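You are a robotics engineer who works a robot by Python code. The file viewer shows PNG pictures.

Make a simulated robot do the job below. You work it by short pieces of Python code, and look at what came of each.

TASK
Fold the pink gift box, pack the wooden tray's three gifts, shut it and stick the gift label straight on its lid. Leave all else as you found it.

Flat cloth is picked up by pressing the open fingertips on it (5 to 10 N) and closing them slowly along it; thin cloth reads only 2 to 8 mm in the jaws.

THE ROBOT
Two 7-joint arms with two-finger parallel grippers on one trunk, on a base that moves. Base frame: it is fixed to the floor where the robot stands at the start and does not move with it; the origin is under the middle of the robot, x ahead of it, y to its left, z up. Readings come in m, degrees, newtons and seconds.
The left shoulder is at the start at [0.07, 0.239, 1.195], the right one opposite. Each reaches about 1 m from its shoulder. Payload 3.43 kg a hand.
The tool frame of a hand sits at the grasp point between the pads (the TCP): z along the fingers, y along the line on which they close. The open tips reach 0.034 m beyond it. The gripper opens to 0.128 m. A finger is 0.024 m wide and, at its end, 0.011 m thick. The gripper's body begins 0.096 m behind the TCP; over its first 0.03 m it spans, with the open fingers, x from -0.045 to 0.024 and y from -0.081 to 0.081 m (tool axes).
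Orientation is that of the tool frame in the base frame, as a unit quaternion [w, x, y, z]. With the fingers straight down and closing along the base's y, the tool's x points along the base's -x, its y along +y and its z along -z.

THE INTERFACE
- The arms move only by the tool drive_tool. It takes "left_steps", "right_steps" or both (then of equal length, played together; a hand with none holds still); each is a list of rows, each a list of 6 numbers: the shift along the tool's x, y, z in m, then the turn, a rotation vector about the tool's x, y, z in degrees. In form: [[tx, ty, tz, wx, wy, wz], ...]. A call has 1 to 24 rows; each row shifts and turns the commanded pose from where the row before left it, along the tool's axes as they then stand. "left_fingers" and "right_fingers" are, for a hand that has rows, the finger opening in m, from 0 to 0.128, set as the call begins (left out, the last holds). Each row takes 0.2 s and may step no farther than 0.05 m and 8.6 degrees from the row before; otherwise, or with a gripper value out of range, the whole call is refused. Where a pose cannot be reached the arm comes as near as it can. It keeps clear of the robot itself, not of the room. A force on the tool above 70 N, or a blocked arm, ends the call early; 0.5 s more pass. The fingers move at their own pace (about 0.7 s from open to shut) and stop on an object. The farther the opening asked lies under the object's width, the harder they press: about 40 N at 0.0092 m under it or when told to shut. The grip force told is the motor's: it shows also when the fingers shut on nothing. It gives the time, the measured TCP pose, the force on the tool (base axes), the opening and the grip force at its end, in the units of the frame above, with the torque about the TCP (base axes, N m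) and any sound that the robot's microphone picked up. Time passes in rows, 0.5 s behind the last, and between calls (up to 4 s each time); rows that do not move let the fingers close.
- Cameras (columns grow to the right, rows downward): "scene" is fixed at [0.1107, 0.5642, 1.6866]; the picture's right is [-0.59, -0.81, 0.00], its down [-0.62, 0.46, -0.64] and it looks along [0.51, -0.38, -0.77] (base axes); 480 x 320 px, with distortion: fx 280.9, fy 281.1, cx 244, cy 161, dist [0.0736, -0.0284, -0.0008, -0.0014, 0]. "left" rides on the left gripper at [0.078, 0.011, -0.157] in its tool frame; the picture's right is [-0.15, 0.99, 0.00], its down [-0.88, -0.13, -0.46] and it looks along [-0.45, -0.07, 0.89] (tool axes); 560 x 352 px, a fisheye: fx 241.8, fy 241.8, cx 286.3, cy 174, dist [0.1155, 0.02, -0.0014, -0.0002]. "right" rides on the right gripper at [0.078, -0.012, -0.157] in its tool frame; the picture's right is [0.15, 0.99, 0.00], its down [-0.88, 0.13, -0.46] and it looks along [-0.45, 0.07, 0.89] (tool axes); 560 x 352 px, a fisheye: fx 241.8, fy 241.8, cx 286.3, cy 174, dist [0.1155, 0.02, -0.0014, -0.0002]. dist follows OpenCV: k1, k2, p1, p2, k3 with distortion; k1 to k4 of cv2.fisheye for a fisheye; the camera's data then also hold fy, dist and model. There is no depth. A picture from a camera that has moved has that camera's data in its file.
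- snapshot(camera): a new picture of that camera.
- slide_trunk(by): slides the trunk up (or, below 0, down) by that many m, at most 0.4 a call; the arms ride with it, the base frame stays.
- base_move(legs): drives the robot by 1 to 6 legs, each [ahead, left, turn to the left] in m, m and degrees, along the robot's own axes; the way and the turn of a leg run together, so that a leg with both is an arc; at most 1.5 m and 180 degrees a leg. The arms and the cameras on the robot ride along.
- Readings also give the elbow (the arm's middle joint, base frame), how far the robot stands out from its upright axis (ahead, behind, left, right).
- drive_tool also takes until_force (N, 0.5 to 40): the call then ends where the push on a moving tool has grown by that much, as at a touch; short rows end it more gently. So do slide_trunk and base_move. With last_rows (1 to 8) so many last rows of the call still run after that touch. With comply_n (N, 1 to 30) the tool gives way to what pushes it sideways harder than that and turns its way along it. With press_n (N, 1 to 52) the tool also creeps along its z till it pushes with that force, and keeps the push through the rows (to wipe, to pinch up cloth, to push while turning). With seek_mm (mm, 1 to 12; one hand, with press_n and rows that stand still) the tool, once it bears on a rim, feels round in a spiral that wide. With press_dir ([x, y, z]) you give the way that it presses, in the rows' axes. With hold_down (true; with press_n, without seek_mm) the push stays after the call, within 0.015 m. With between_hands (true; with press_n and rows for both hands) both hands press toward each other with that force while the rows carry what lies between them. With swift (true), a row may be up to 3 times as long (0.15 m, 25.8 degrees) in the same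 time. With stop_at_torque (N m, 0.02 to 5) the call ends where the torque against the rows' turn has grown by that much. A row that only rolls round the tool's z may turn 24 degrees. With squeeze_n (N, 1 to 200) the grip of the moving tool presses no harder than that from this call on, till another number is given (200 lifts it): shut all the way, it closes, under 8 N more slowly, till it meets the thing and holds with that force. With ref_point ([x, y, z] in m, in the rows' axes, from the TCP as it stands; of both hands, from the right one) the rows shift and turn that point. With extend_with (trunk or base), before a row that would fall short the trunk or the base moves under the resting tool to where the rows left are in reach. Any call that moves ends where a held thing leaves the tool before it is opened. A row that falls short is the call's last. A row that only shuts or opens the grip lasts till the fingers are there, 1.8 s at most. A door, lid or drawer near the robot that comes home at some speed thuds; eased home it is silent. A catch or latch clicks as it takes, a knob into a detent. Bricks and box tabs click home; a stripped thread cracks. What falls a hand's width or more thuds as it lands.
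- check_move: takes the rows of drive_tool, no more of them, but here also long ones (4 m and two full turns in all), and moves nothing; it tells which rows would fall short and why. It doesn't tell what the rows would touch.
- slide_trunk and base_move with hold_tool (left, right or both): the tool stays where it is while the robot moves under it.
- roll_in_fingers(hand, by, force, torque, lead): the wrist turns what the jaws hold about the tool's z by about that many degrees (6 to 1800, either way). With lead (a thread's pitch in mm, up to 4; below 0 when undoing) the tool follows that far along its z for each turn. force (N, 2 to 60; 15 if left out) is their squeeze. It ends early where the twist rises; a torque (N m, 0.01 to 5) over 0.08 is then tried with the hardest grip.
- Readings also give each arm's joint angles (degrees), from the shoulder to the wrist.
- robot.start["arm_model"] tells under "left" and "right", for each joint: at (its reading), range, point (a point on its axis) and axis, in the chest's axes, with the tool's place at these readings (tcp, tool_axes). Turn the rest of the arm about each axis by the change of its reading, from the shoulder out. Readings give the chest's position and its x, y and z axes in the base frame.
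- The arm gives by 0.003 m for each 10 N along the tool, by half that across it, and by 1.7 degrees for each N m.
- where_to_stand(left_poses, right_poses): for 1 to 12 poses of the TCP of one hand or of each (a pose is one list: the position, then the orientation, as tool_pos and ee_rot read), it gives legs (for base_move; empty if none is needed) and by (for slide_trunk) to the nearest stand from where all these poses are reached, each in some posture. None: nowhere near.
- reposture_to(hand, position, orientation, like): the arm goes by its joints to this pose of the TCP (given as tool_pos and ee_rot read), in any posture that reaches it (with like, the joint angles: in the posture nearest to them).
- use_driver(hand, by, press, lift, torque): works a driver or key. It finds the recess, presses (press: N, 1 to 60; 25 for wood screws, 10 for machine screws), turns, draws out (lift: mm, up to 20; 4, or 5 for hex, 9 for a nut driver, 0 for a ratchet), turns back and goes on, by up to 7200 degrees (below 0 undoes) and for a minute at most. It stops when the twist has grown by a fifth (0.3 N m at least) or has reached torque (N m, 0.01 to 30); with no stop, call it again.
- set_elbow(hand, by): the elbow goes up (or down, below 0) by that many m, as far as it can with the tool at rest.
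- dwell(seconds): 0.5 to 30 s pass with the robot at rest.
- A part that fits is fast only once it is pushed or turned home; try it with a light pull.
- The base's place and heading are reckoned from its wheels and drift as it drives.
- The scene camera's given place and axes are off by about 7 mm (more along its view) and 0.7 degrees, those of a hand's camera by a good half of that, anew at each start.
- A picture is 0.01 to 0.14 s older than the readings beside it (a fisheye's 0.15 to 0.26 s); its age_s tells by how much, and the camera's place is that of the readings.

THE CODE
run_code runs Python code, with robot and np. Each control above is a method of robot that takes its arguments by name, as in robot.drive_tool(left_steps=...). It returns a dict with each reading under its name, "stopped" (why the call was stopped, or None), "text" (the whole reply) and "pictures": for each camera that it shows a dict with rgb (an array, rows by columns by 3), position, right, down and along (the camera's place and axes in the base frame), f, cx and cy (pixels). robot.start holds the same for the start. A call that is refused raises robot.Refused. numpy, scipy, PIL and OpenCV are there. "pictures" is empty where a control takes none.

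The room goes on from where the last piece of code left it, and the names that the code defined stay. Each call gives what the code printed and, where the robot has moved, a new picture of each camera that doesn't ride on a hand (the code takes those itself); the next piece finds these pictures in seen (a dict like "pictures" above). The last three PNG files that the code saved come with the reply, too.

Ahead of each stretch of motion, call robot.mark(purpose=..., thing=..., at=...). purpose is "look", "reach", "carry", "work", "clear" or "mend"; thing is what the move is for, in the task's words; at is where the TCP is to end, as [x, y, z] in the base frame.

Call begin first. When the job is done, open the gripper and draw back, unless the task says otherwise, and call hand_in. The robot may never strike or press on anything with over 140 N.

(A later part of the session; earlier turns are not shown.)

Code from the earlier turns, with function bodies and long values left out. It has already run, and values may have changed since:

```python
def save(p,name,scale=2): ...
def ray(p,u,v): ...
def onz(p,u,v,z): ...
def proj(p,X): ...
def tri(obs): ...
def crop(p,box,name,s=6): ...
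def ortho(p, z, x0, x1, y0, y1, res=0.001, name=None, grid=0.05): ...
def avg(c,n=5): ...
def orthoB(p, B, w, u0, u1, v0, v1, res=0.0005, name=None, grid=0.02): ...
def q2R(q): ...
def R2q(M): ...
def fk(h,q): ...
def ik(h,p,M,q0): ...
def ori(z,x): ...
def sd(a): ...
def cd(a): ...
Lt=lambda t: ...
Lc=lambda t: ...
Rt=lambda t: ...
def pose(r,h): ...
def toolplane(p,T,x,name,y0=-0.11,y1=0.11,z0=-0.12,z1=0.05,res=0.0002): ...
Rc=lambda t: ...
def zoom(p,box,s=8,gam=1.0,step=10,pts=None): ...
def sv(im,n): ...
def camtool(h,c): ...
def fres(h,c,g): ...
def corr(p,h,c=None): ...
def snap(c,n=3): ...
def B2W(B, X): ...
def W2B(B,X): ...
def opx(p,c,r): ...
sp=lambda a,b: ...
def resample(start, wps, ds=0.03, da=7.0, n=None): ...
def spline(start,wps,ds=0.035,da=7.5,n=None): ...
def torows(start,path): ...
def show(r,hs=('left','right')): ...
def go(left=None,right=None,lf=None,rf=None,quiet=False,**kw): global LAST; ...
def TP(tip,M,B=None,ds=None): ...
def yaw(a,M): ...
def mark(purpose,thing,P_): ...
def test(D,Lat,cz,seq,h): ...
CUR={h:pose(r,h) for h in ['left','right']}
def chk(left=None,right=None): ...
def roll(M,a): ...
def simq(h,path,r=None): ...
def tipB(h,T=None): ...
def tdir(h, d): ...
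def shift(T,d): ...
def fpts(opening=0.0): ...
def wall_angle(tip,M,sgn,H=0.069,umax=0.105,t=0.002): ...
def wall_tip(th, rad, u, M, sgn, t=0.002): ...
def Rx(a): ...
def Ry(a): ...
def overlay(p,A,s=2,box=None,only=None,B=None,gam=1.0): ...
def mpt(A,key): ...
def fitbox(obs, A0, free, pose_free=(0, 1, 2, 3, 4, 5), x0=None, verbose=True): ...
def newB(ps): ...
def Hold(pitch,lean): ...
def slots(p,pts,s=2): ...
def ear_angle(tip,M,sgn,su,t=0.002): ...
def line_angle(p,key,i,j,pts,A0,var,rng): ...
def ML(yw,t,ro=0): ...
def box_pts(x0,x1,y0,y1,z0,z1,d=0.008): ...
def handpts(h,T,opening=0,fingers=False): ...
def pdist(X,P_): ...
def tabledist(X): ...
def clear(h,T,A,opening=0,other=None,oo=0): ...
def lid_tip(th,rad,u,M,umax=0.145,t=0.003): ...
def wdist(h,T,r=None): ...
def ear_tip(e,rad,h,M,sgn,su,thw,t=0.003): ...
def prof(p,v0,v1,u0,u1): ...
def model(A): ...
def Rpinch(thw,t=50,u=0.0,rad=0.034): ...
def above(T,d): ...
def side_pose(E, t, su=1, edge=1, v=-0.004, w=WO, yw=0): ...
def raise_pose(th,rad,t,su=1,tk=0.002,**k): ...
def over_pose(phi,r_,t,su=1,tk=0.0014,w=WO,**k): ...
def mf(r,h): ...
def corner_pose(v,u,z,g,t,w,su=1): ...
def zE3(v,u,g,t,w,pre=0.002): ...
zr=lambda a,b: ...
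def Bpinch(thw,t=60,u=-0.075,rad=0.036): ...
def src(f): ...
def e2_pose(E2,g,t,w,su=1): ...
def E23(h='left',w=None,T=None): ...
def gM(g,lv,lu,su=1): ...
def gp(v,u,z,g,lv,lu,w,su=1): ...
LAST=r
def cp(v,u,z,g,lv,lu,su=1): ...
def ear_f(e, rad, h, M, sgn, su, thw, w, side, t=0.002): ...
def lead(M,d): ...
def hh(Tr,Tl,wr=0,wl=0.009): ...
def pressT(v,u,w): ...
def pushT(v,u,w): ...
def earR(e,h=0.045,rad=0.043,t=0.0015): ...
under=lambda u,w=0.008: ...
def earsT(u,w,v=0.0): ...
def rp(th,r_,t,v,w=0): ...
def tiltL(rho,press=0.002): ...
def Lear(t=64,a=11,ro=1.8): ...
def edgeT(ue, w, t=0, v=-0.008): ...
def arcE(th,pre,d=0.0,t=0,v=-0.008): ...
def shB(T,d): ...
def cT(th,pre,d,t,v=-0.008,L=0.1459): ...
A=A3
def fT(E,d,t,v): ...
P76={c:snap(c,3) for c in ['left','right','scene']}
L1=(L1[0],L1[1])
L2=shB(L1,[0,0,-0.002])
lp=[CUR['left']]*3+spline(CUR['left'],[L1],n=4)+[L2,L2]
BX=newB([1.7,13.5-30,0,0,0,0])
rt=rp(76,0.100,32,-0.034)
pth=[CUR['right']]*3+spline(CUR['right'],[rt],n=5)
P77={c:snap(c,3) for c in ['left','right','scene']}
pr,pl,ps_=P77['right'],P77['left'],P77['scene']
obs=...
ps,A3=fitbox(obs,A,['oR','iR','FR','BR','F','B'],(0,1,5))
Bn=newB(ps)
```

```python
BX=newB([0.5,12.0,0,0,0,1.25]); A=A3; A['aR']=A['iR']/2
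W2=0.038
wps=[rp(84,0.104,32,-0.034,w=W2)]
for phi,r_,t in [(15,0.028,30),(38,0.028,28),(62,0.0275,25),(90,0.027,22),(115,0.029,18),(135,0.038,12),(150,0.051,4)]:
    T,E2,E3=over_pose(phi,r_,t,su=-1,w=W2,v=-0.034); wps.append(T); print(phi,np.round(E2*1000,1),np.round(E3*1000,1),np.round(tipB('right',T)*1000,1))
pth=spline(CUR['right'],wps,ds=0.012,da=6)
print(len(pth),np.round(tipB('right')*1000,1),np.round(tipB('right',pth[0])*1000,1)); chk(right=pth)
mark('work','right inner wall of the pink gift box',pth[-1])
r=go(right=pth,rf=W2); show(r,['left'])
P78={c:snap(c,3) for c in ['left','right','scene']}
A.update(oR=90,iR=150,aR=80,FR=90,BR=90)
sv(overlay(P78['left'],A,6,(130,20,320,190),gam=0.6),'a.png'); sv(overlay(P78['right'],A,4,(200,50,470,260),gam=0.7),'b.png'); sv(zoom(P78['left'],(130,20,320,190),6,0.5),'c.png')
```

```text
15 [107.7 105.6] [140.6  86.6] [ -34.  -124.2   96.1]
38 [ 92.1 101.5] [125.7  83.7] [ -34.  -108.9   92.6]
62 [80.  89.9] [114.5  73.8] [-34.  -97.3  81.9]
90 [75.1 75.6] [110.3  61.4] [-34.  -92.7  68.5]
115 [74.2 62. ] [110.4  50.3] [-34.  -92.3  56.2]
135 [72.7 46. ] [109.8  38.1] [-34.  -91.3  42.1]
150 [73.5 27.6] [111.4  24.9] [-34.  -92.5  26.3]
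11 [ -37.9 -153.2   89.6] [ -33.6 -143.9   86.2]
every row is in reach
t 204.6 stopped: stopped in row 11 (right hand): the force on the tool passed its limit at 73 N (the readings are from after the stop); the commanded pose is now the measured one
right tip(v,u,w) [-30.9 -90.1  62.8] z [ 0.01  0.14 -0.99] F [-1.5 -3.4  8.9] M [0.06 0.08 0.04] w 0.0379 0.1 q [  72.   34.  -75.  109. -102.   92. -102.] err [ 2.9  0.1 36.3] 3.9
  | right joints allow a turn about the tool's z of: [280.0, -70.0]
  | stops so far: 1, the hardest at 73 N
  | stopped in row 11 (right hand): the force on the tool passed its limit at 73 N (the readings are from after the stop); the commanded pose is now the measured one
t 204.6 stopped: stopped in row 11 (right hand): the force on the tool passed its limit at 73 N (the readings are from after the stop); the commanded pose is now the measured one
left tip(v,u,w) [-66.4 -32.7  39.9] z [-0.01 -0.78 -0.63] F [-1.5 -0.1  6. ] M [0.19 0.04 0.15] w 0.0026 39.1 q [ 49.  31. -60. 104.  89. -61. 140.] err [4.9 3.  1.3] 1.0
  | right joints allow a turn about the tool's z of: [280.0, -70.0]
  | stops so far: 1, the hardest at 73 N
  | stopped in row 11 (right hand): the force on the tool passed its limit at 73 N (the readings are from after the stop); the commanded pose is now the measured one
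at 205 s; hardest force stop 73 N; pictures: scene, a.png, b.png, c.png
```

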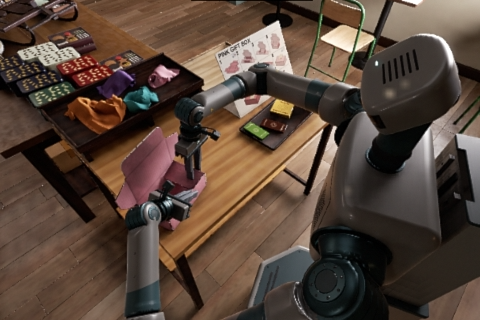

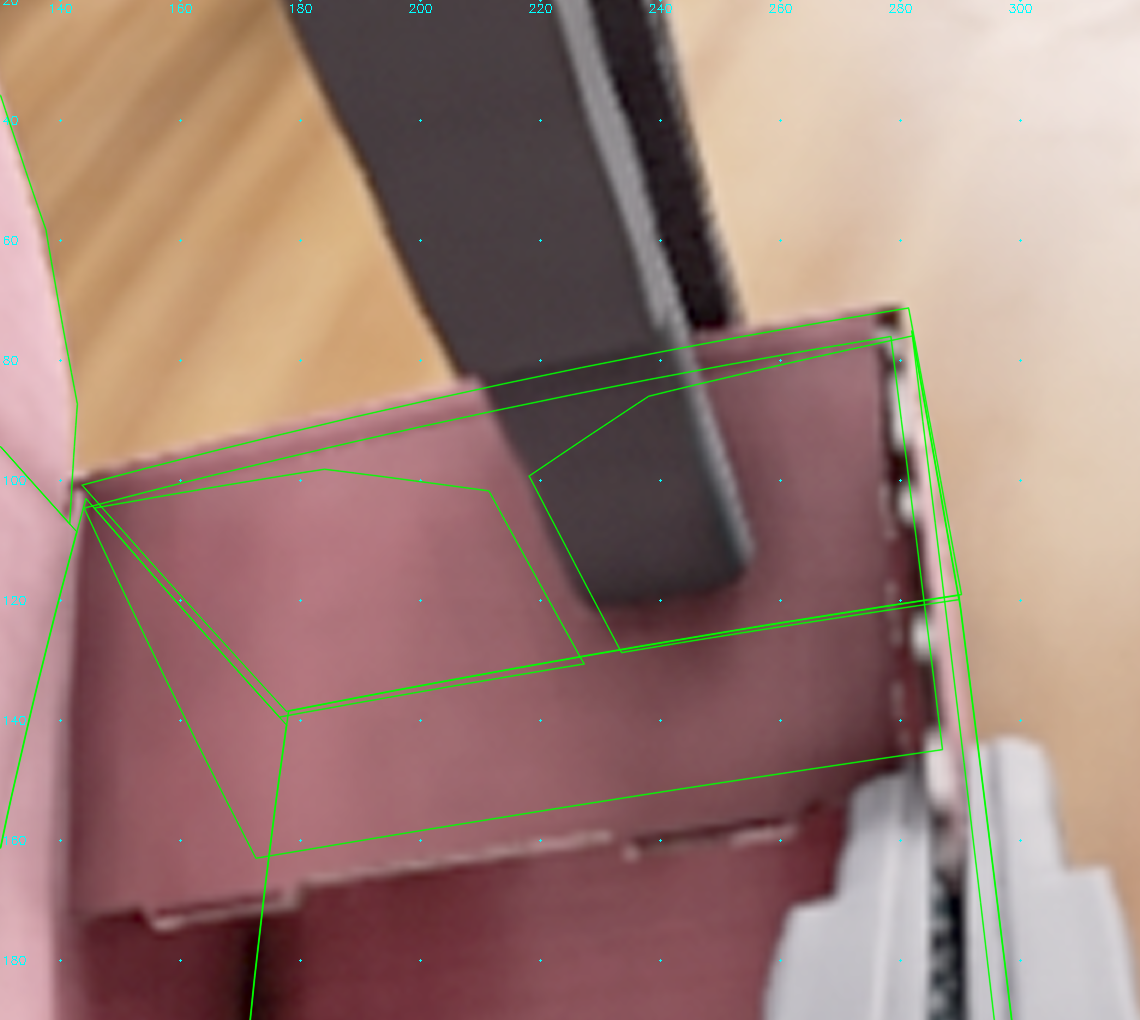

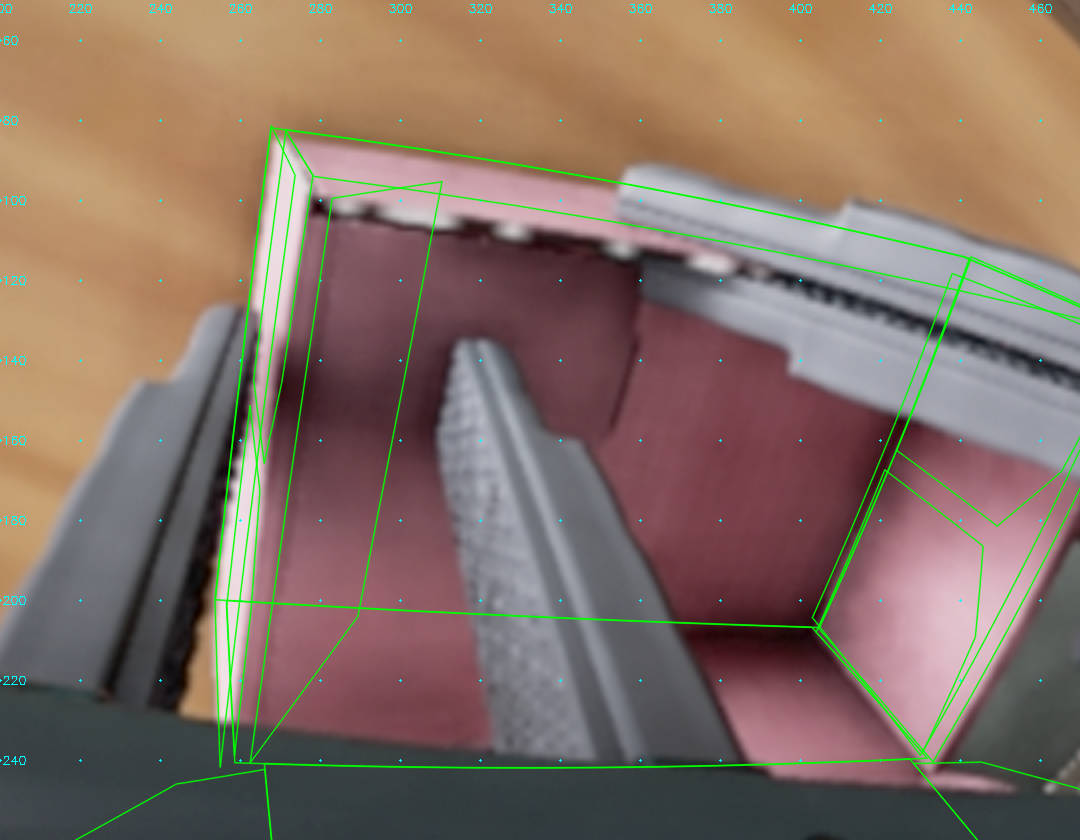

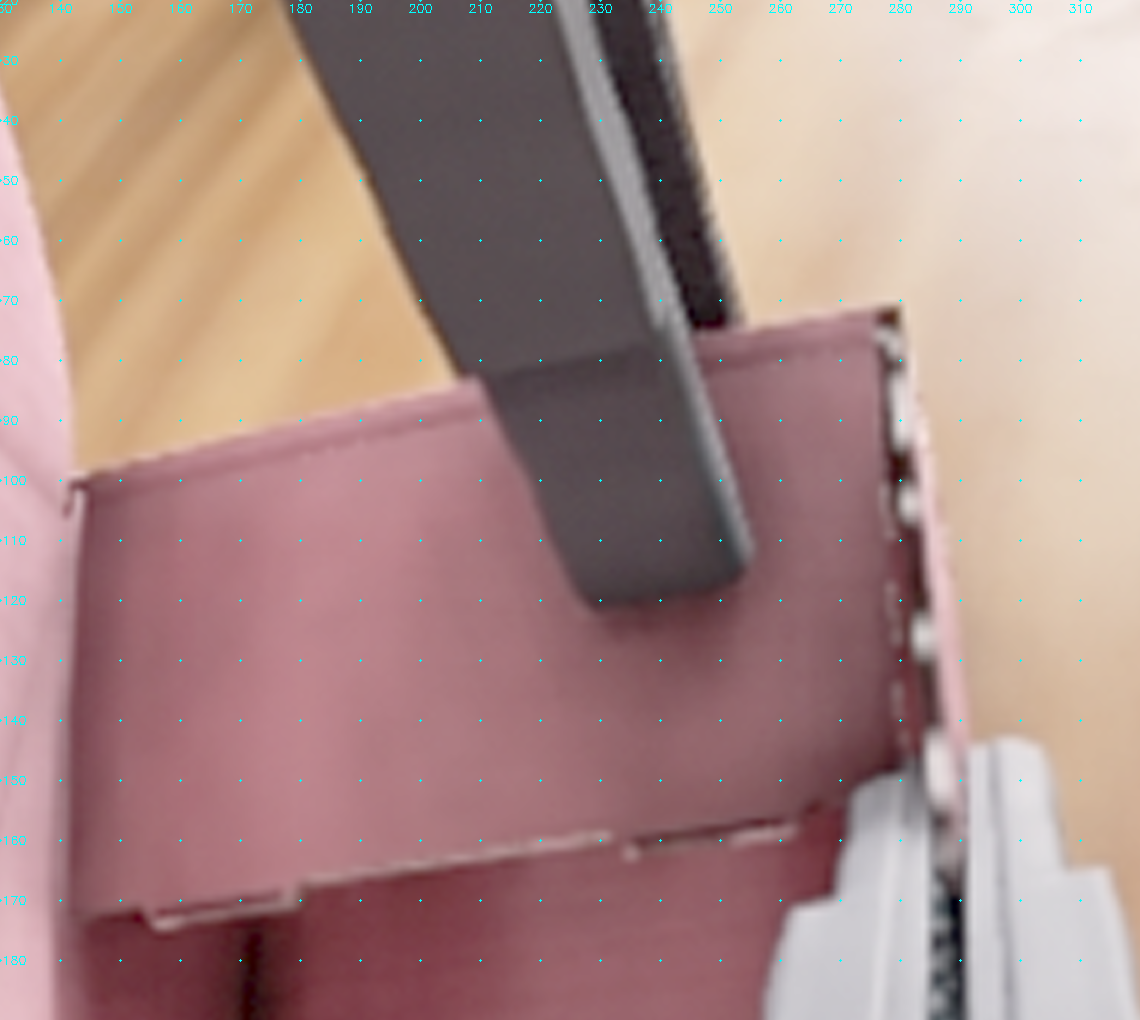

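```python
CUR['left']=pose(LAST,'left'); CUR['right']=pose(LAST,'right')
Rup=shB(CUR['right'],[0,-0.0005,0.004])
L1=shB(CUR['left'],[0,0.024,0.002])
lp=[CUR['left']]+spline(CUR['left'],[L1],n=3)
mark('mend','front wall of the pink gift box',L1)
r=go(left=lp,right=[Rup],lf=0.009)
P79={c:snap(c,3) for c in ['left','right']}
A.update(oR=90,iR=112,aR=75,FR=90,BR=90)
sv(overlay(P79['left'],A,6,(130,20,320,190),gam=0.6),'a.png'); sv(overlay(P79['right'],A,4,(200,50,470,260),gam=0.7),'b.png')
```

```text
t 206.7 stopped: None
left tip(v,u,w) [-66.8 -10.6  41. ] z [-0.01 -0.78 -0.62] F [ 0.7 -0.2  0.2] M [ 0.01  0.03 -0.02] w 0.0095 0.1 q [ 48.  33. -59. 104.  91. -62. 137.] err [-0.3 -1.8 -1.1] 0.5
right tip(v,u,w) [-32.1 -92.1  62.9] z [ 0.01  0.12 -0.99] F [0.5 0.7 2.2] M [ 0.05 -0.03  0.02] w 0.0381 0.7 q [  72.   34.  -75.  110. -102.   92. -102.] err [-1.4 -1.1 -3.9] 0.8
  | left joints allow a turn about the tool's z of: [300.0, -30.0]
  | right joints allow a turn about the tool's z of: [280.0, -70.0]
  | stops so far: 1, the hardest at 73 N
at 207 s; pictures: scene, a.png, b.png
```

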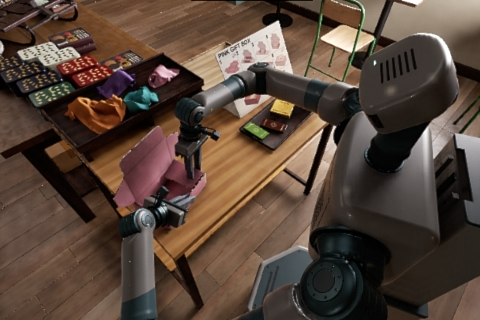

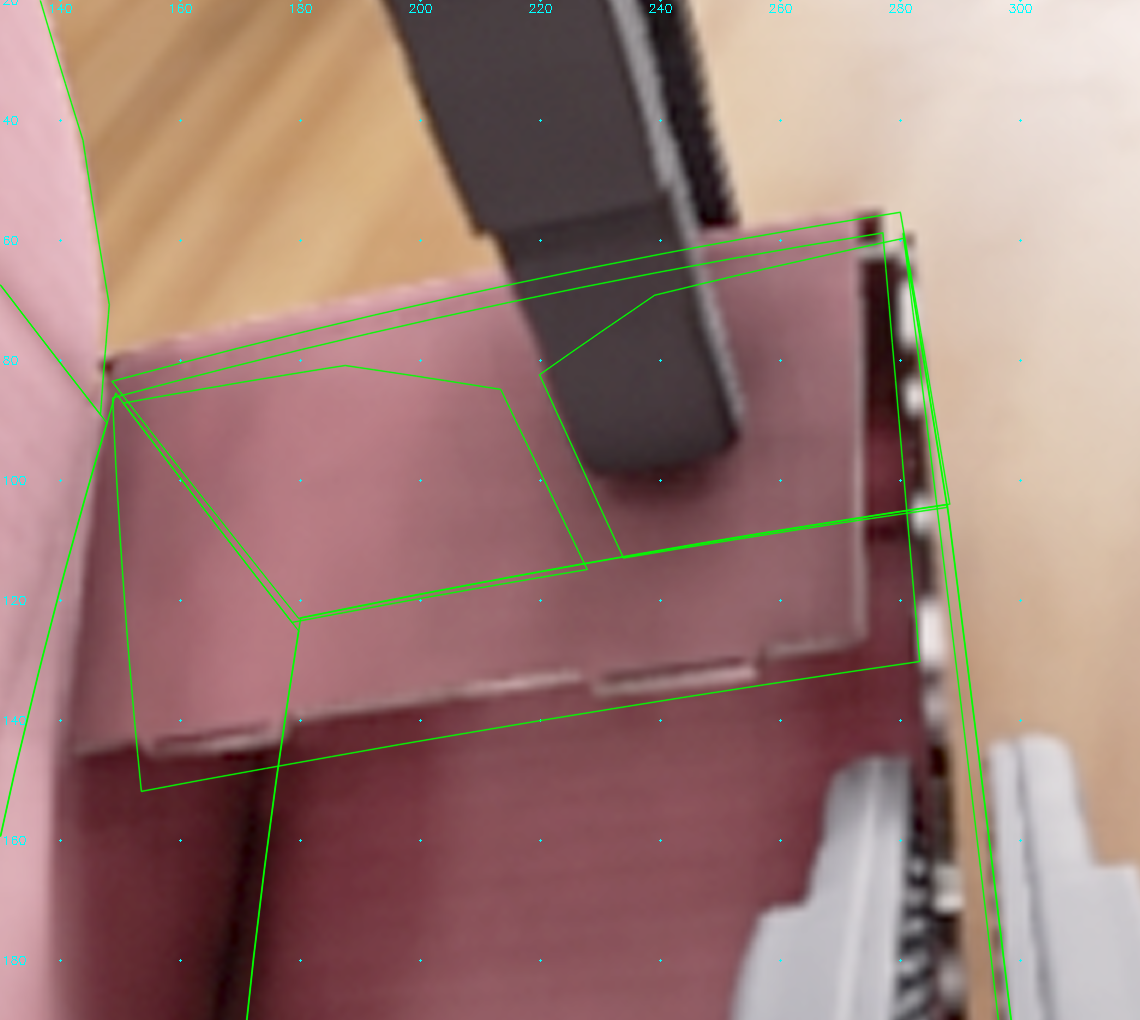

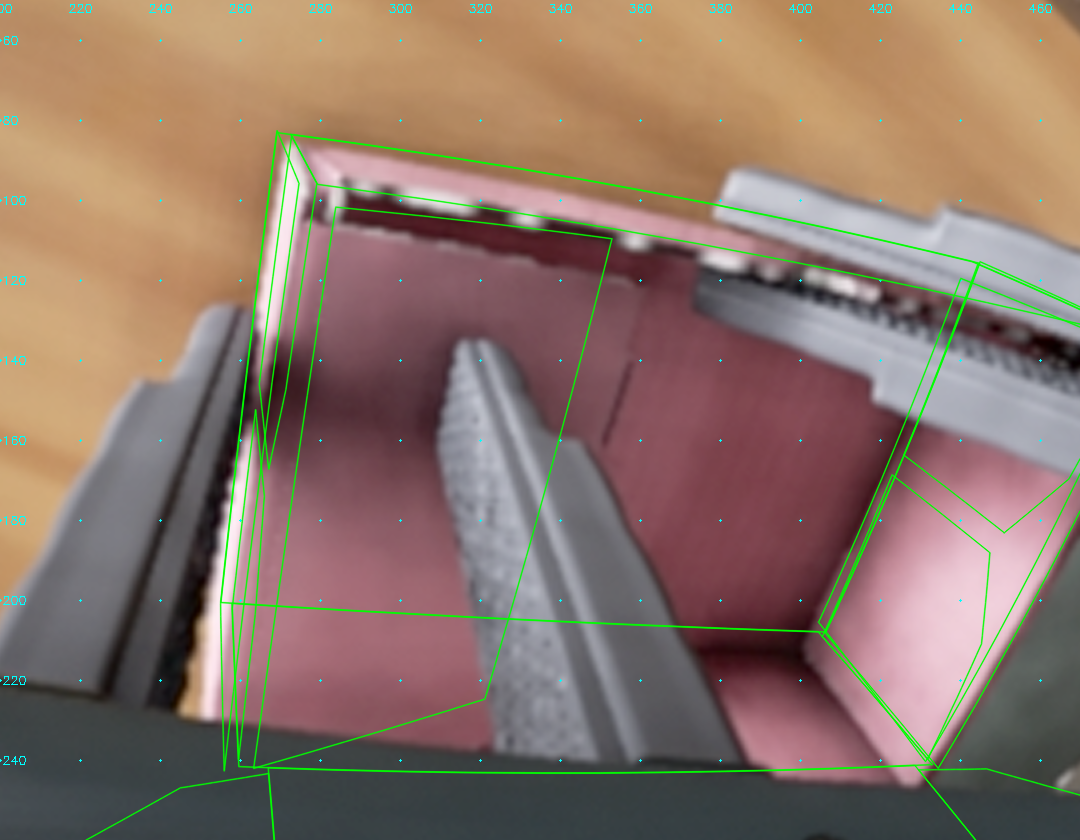

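```python
CUR['left']=pose(LAST,'left'); CUR['right']=shB(pose(LAST,'right'),[0,0,-0.0009])
A_=dict(A)
for phi in (105,115,125,135,145):
    A_.update(iR=phi,aR=min(phi*0.65,90)); print(phi,clear('left',CUR['left'],A_,0.003))
wps=[]
for phi,r_,t in [(122,0.032,8),(138,0.040,6),(150,0.051,3)]:
    T,E2,E3=over_pose(phi,r_,t,su=-1,w=W2,v=-0.034); wps.append(T); print(phi,np.round(E2*1000,1),np.round(E3*1000,1),np.round(tipB('right',T)*1000,1))
pth=[CUR['right']]+spline(CUR['right'],wps,n=6)
L1=shB(CUR['left'],[-0.001,0,-0.002])
mark('work','right inner wall of the pink gift box',pth[-1])
r=go(left=[CUR['left'],CUR['left'],L1],right=pth,lf=0.0,until_force=20)
P80={c:snap(c,3) for c in ['left','right']}
A.update(oR=90,iR=150,aR=85,FR=90,BR=90)
sv(overlay(P80['left'],A,6,(130,20,320,190),gam=0.6),'a.png'); sv(overlay(P80['right'],A,4,(200,50,470,260),gam=0.7),'b.png'); sv(zoom(P80['left'],(130,20,320,190),6,0.5),'c.png')
```

```text
105 body: oL 19 F 24 iL 24 | fing: F 0 iR 16 base 32 | 
115 body: oL 19 F 24 iL 24 | fing: F 0 iR 21 base 32 | 
125 body: oL 19 F 24 iL 24 | fing: F 0 iR 32 base 32 | 
135 body: oL 19 F 24 iL 24 | fing: F 0 base 32 iL 34 | 
145 body: oL 19 F 24 iL 24 | fing: F 0 base 32 iL 34 | 
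122 [73.  56.9] [110.6  51.6] [-34.  -91.8  54.2]
138 [72.7 43. ] [110.5  39. ] [-34.  -91.6  41. ]
150 [73.5 27.6] [111.5  25.6] [-34.  -92.5  26.6]
t 209.3 stopped: None
left tip(v,u,w) [-67.6  -9.4  40.4] z [-0.01 -0.79 -0.62] F [ 1.8 -1.2  4. ] M [-0.09 -0.15  0.04] w 0.0027 40.3 q [ 48.  33. -59. 105.  91. -61. 137.] err [0.  1.3 1.2] 0.5
right tip(v,u,w) [-32.1 -91.3  28.9] z [ 0.    0.06 -1.  ] F [0.1 1.4 2.2] M [0.08 0.07 0.03] w 0.0381 0.9 q [  70.   32.  -78.  108. -105.   93. -102.] err [1.9 0.9 2.2] 0.5
  | left joints allow a turn about the tool's z of: [300.0, -30.0]
  | right joints allow a turn about the tool's z of: [280.0, -70.0]
  | stops so far: 1, the hardest at 73 N
at 209 s; pictures: scene, a.png, b.png, c.png
```

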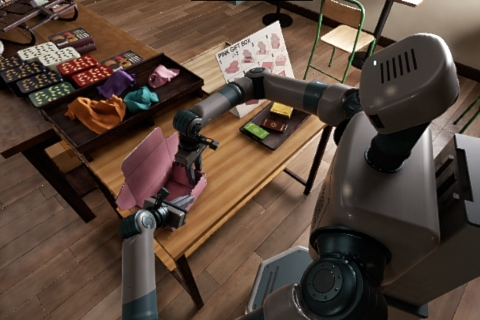

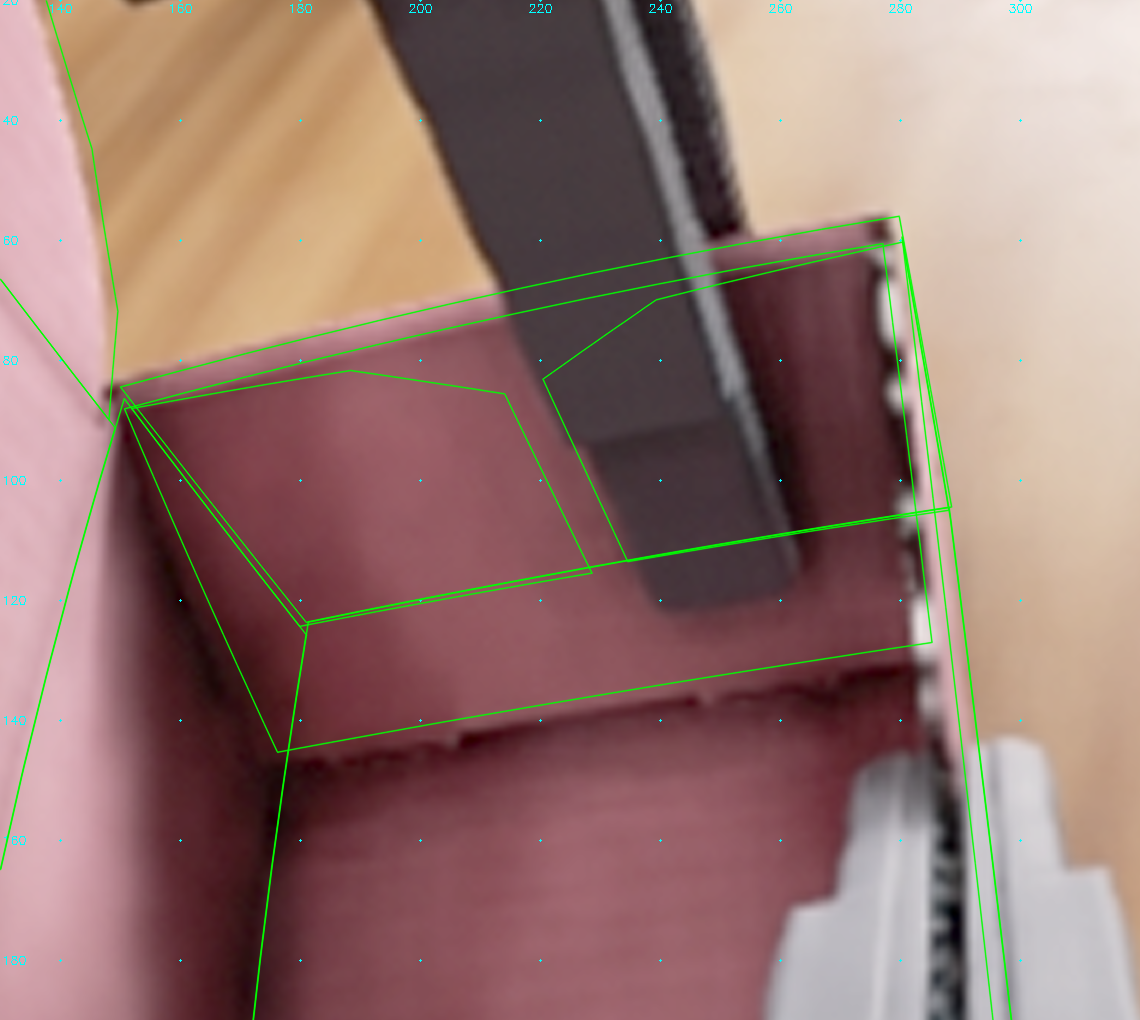

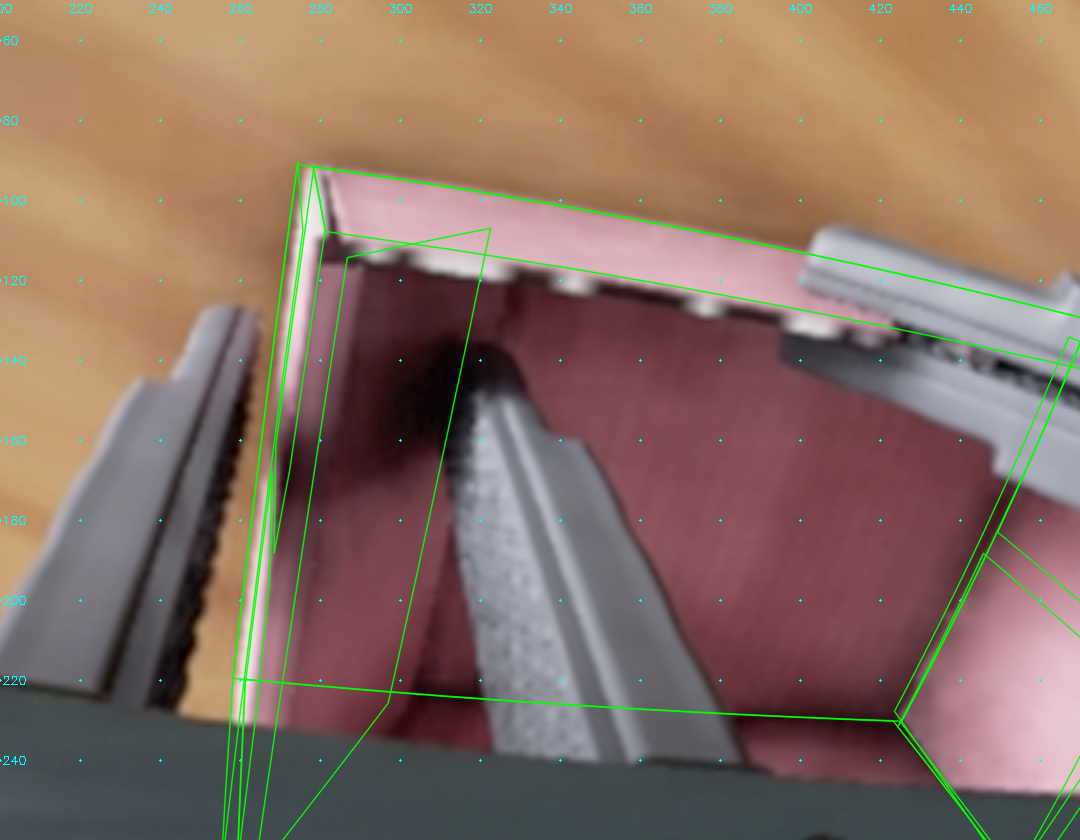

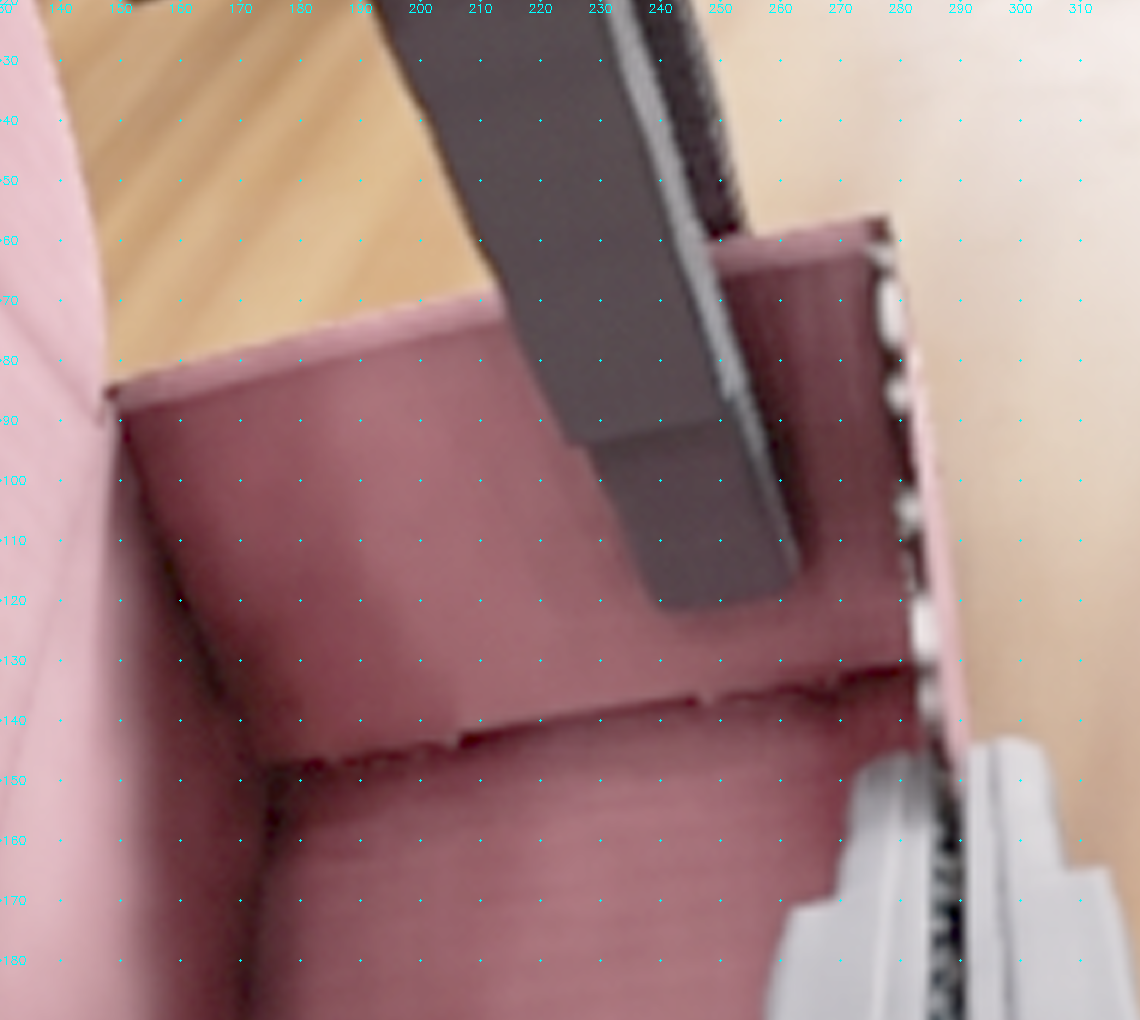

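```python
S1=TP(np.array([-0.034,-0.0992,0.0225]),Rt(0.5)); S2=TP(np.array([-0.034,-0.1028,0.021]),Rt(0))
mark('work','right inner wall of the pink gift box',S2)
r=go(right=spline(CUR['right'],[S1],n=2),rf=0.024)
if not r['stopped']:
    r=go(right=[S2,S2,S2,S2],rf=0.0,squeeze_n=11); show(r,['left'])
P81={c:snap(c,3) for c in ['left','right']}
A.update(oR=90,iR=180,aR=90,FR=90,BR=90)
sv(overlay(P81['left'],A,6,(130,20,320,190),gam=0.6),'a.png'); sv(overlay(P81['right'],A,4,(200,50,470,260),gam=0.7),'b.png'); sv(zoom(P81['left'],(130,20,320,190),6,0.5),'c.png')
```

```text
t 210.1 stopped: None
right tip(v,u,w) [-32.8 -96.3  26.6] z [-0.    0.02 -1.  ] F [0.7 7.5 4.9] M [ 0.26  0.02 -0.06] w 0.0251 3.6 q [  71.   31.  -79.  107. -105.   94. -101.] err [1.3 2.6 4.1] 0.6
  | right joints allow a turn about the tool's z of: [280.0, -70.0]
  | stops so far: 1, the hardest at 73 N
t 211.0 stopped: None
right tip(v,u,w) [-34.2 -97.3  25.3] z [-0.    0.02 -1.  ] F [-1.9 11.4  8.2] M [ 0.51  0.05 -0.1 ] w 0.023 9.4 q [  71.   32.  -79.  107. -105.   94. -102.] err [-0.   4.9  4.3] 1.1
  | left_mean force: [4.93, -6.0, 4.02]
  | right_mean force: [-6.29, 9.96, 7.33]
  | right joints allow a turn about the tool's z of: [280.0, -70.0]
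  | stops so far: 1, the hardest at 73 N
t 211.0 stopped: None
left tip(v,u,w) [-70.1 -11.   40.1] z [-0.01 -0.79 -0.61] F [ 1.6 -7.6  4.4] M [-0.02 -0.12 -0.02] w 0.0027 39.9 q [ 48.  33. -59. 105.  91. -61. 137.] err [-2.4 -0.2  0.9] 0.5
  | left_mean force: [4.93, -6.0, 4.02]
  | right_mean force: [-6.29, 9.96, 7.33]
  | right joints allow a turn about the tool's z of: [280.0, -70.0]
  | stops so far: 1, the hardest at 73 N
at 211 s; pictures: scene, a.png, b.png, c.png
```

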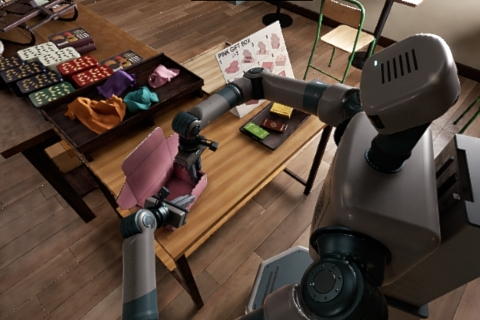

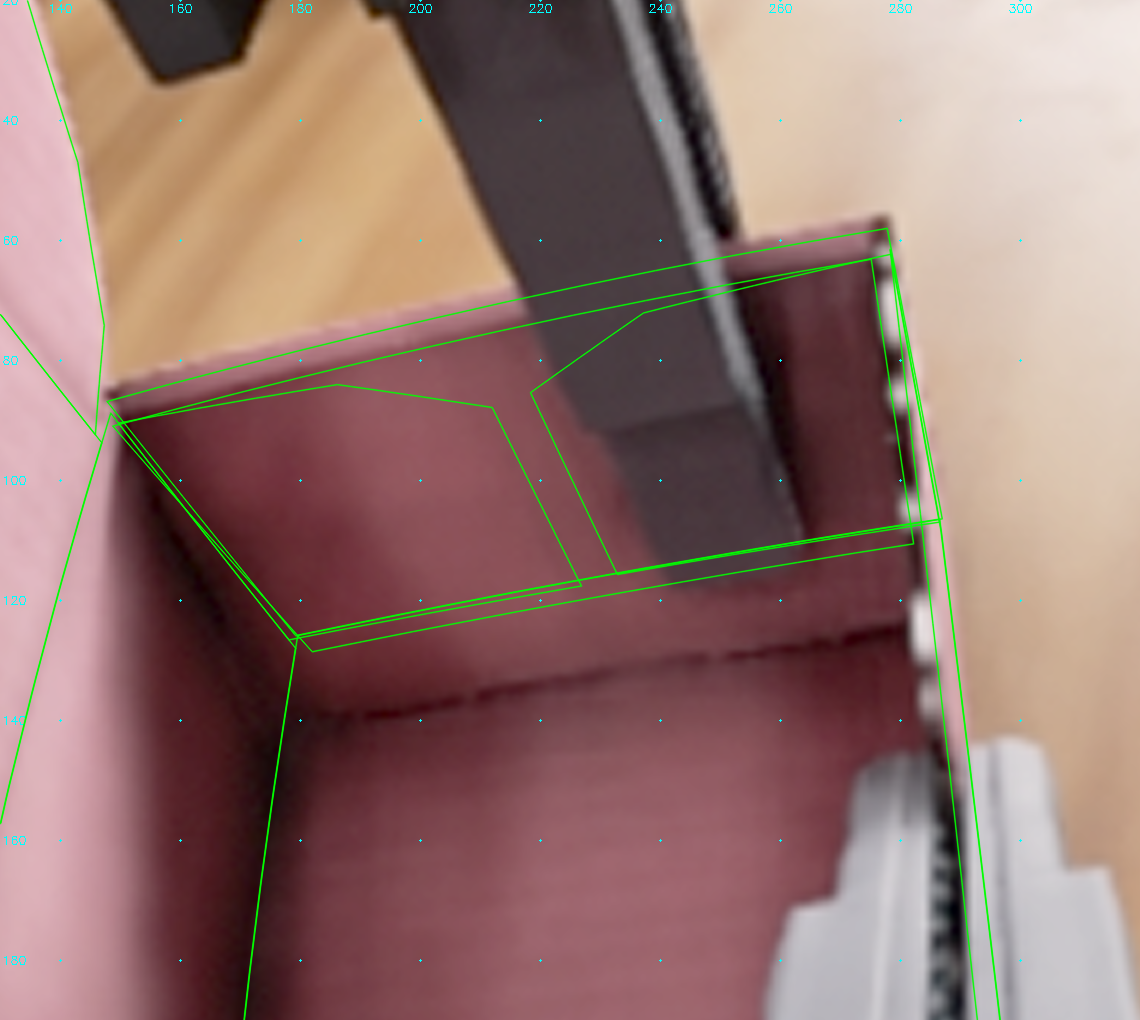

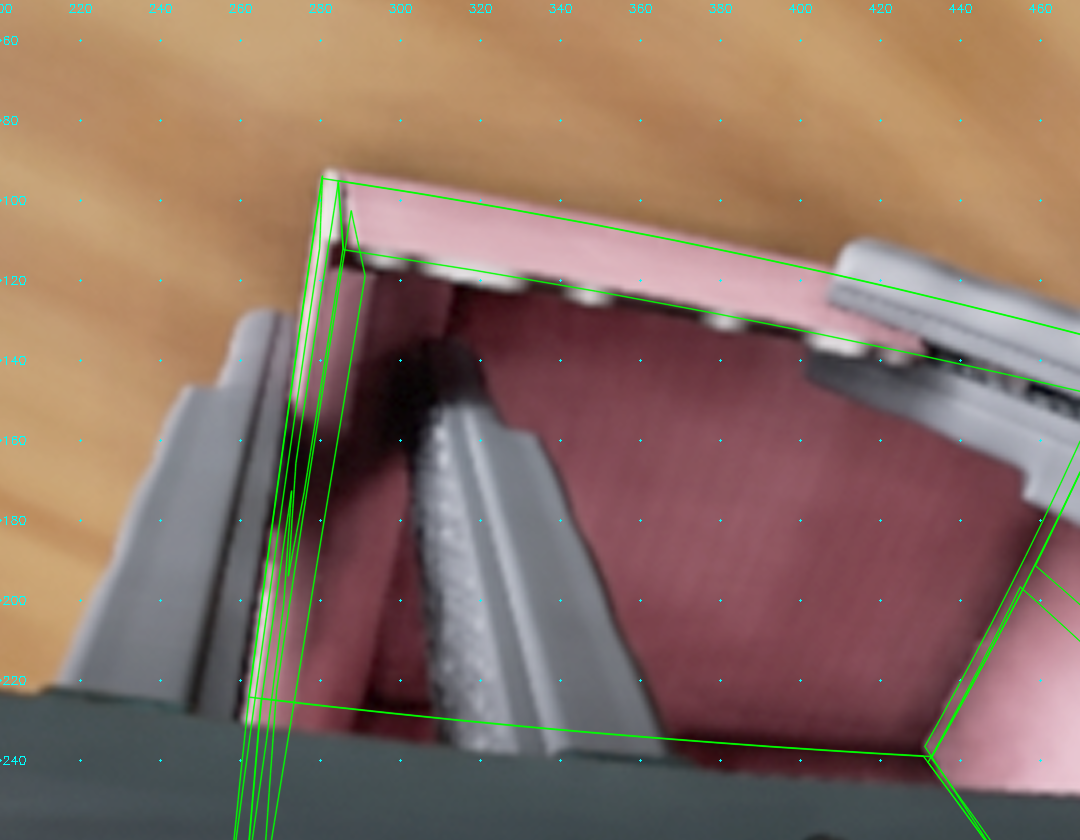

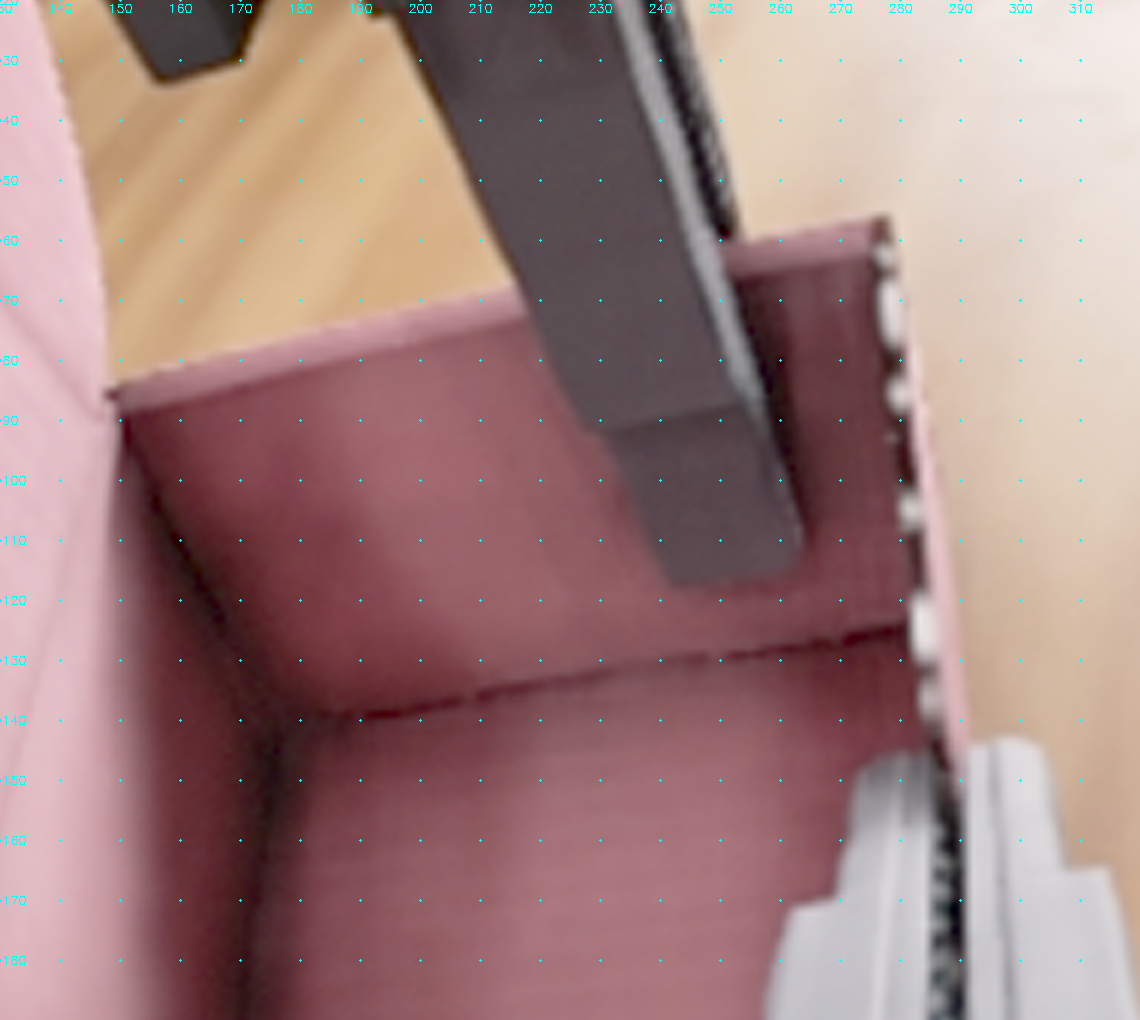

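```python
S3=TP(np.array([-0.033,-0.1030,0.027]),Rt(0))
mark('work','right inner wall of the pink gift box',S3)
r=go(right=spline(CUR['right'],[S3],n=2)+[S3]*3,rf=0.0,squeeze_n=15); show(r,['left'])
P82={c:snap(c,3) for c in ['left','right']}
sv(overlay(P82['left'],A,6,(130,20,320,190),gam=0.6),'a.png'); sv(overlay(P82['right'],A,4,(200,50,470,260),gam=0.7),'b.png'); sv(zoom(P82['left'],(130,20,320,190),6,0.5),'c.png')
```

```text
t 212.8 stopped: None
right tip(v,u,w) [-33.  -98.9  27.2] z [-0.01  0.01 -1.  ] F [-2.   9.7 -2.1] M [ 0.46 -0.01 -0.09] w 0.0223 12.3 q [  71.   32.  -79.  107. -105.   95. -101.] err [0.2 3.6 0.2] 0.9
  | left_mean force: [5.76, -8.59, 6.17]
  | right_mean force: [-6.35, 8.62, -1.97]
  | right joints allow a turn about the tool's z of: [280.0, -70.0]
  | stops so far: 1, the hardest at 73 N
t 212.8 stopped: None
left tip(v,u,w) [-68.7 -13.2  40.7] z [-0.01 -0.79 -0.61] F [ 1.2 -9.9  6. ] M [-0.2  -0.13 -0.05] w 0.0027 39.5 q [ 48.  33. -59. 105.  91. -61. 137.] err [-0.9 -2.4  1.4] 0.7
  | left_mean force: [5.76, -8.59, 6.17]
  | right_mean force: [-6.35, 8.62, -1.97]
  | right joints allow a turn about the tool's z of: [280.0, -70.0]
  | stops so far: 1, the hardest at 73 N
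at 213 s; pictures: scene, a.png, b.png, c.png
```

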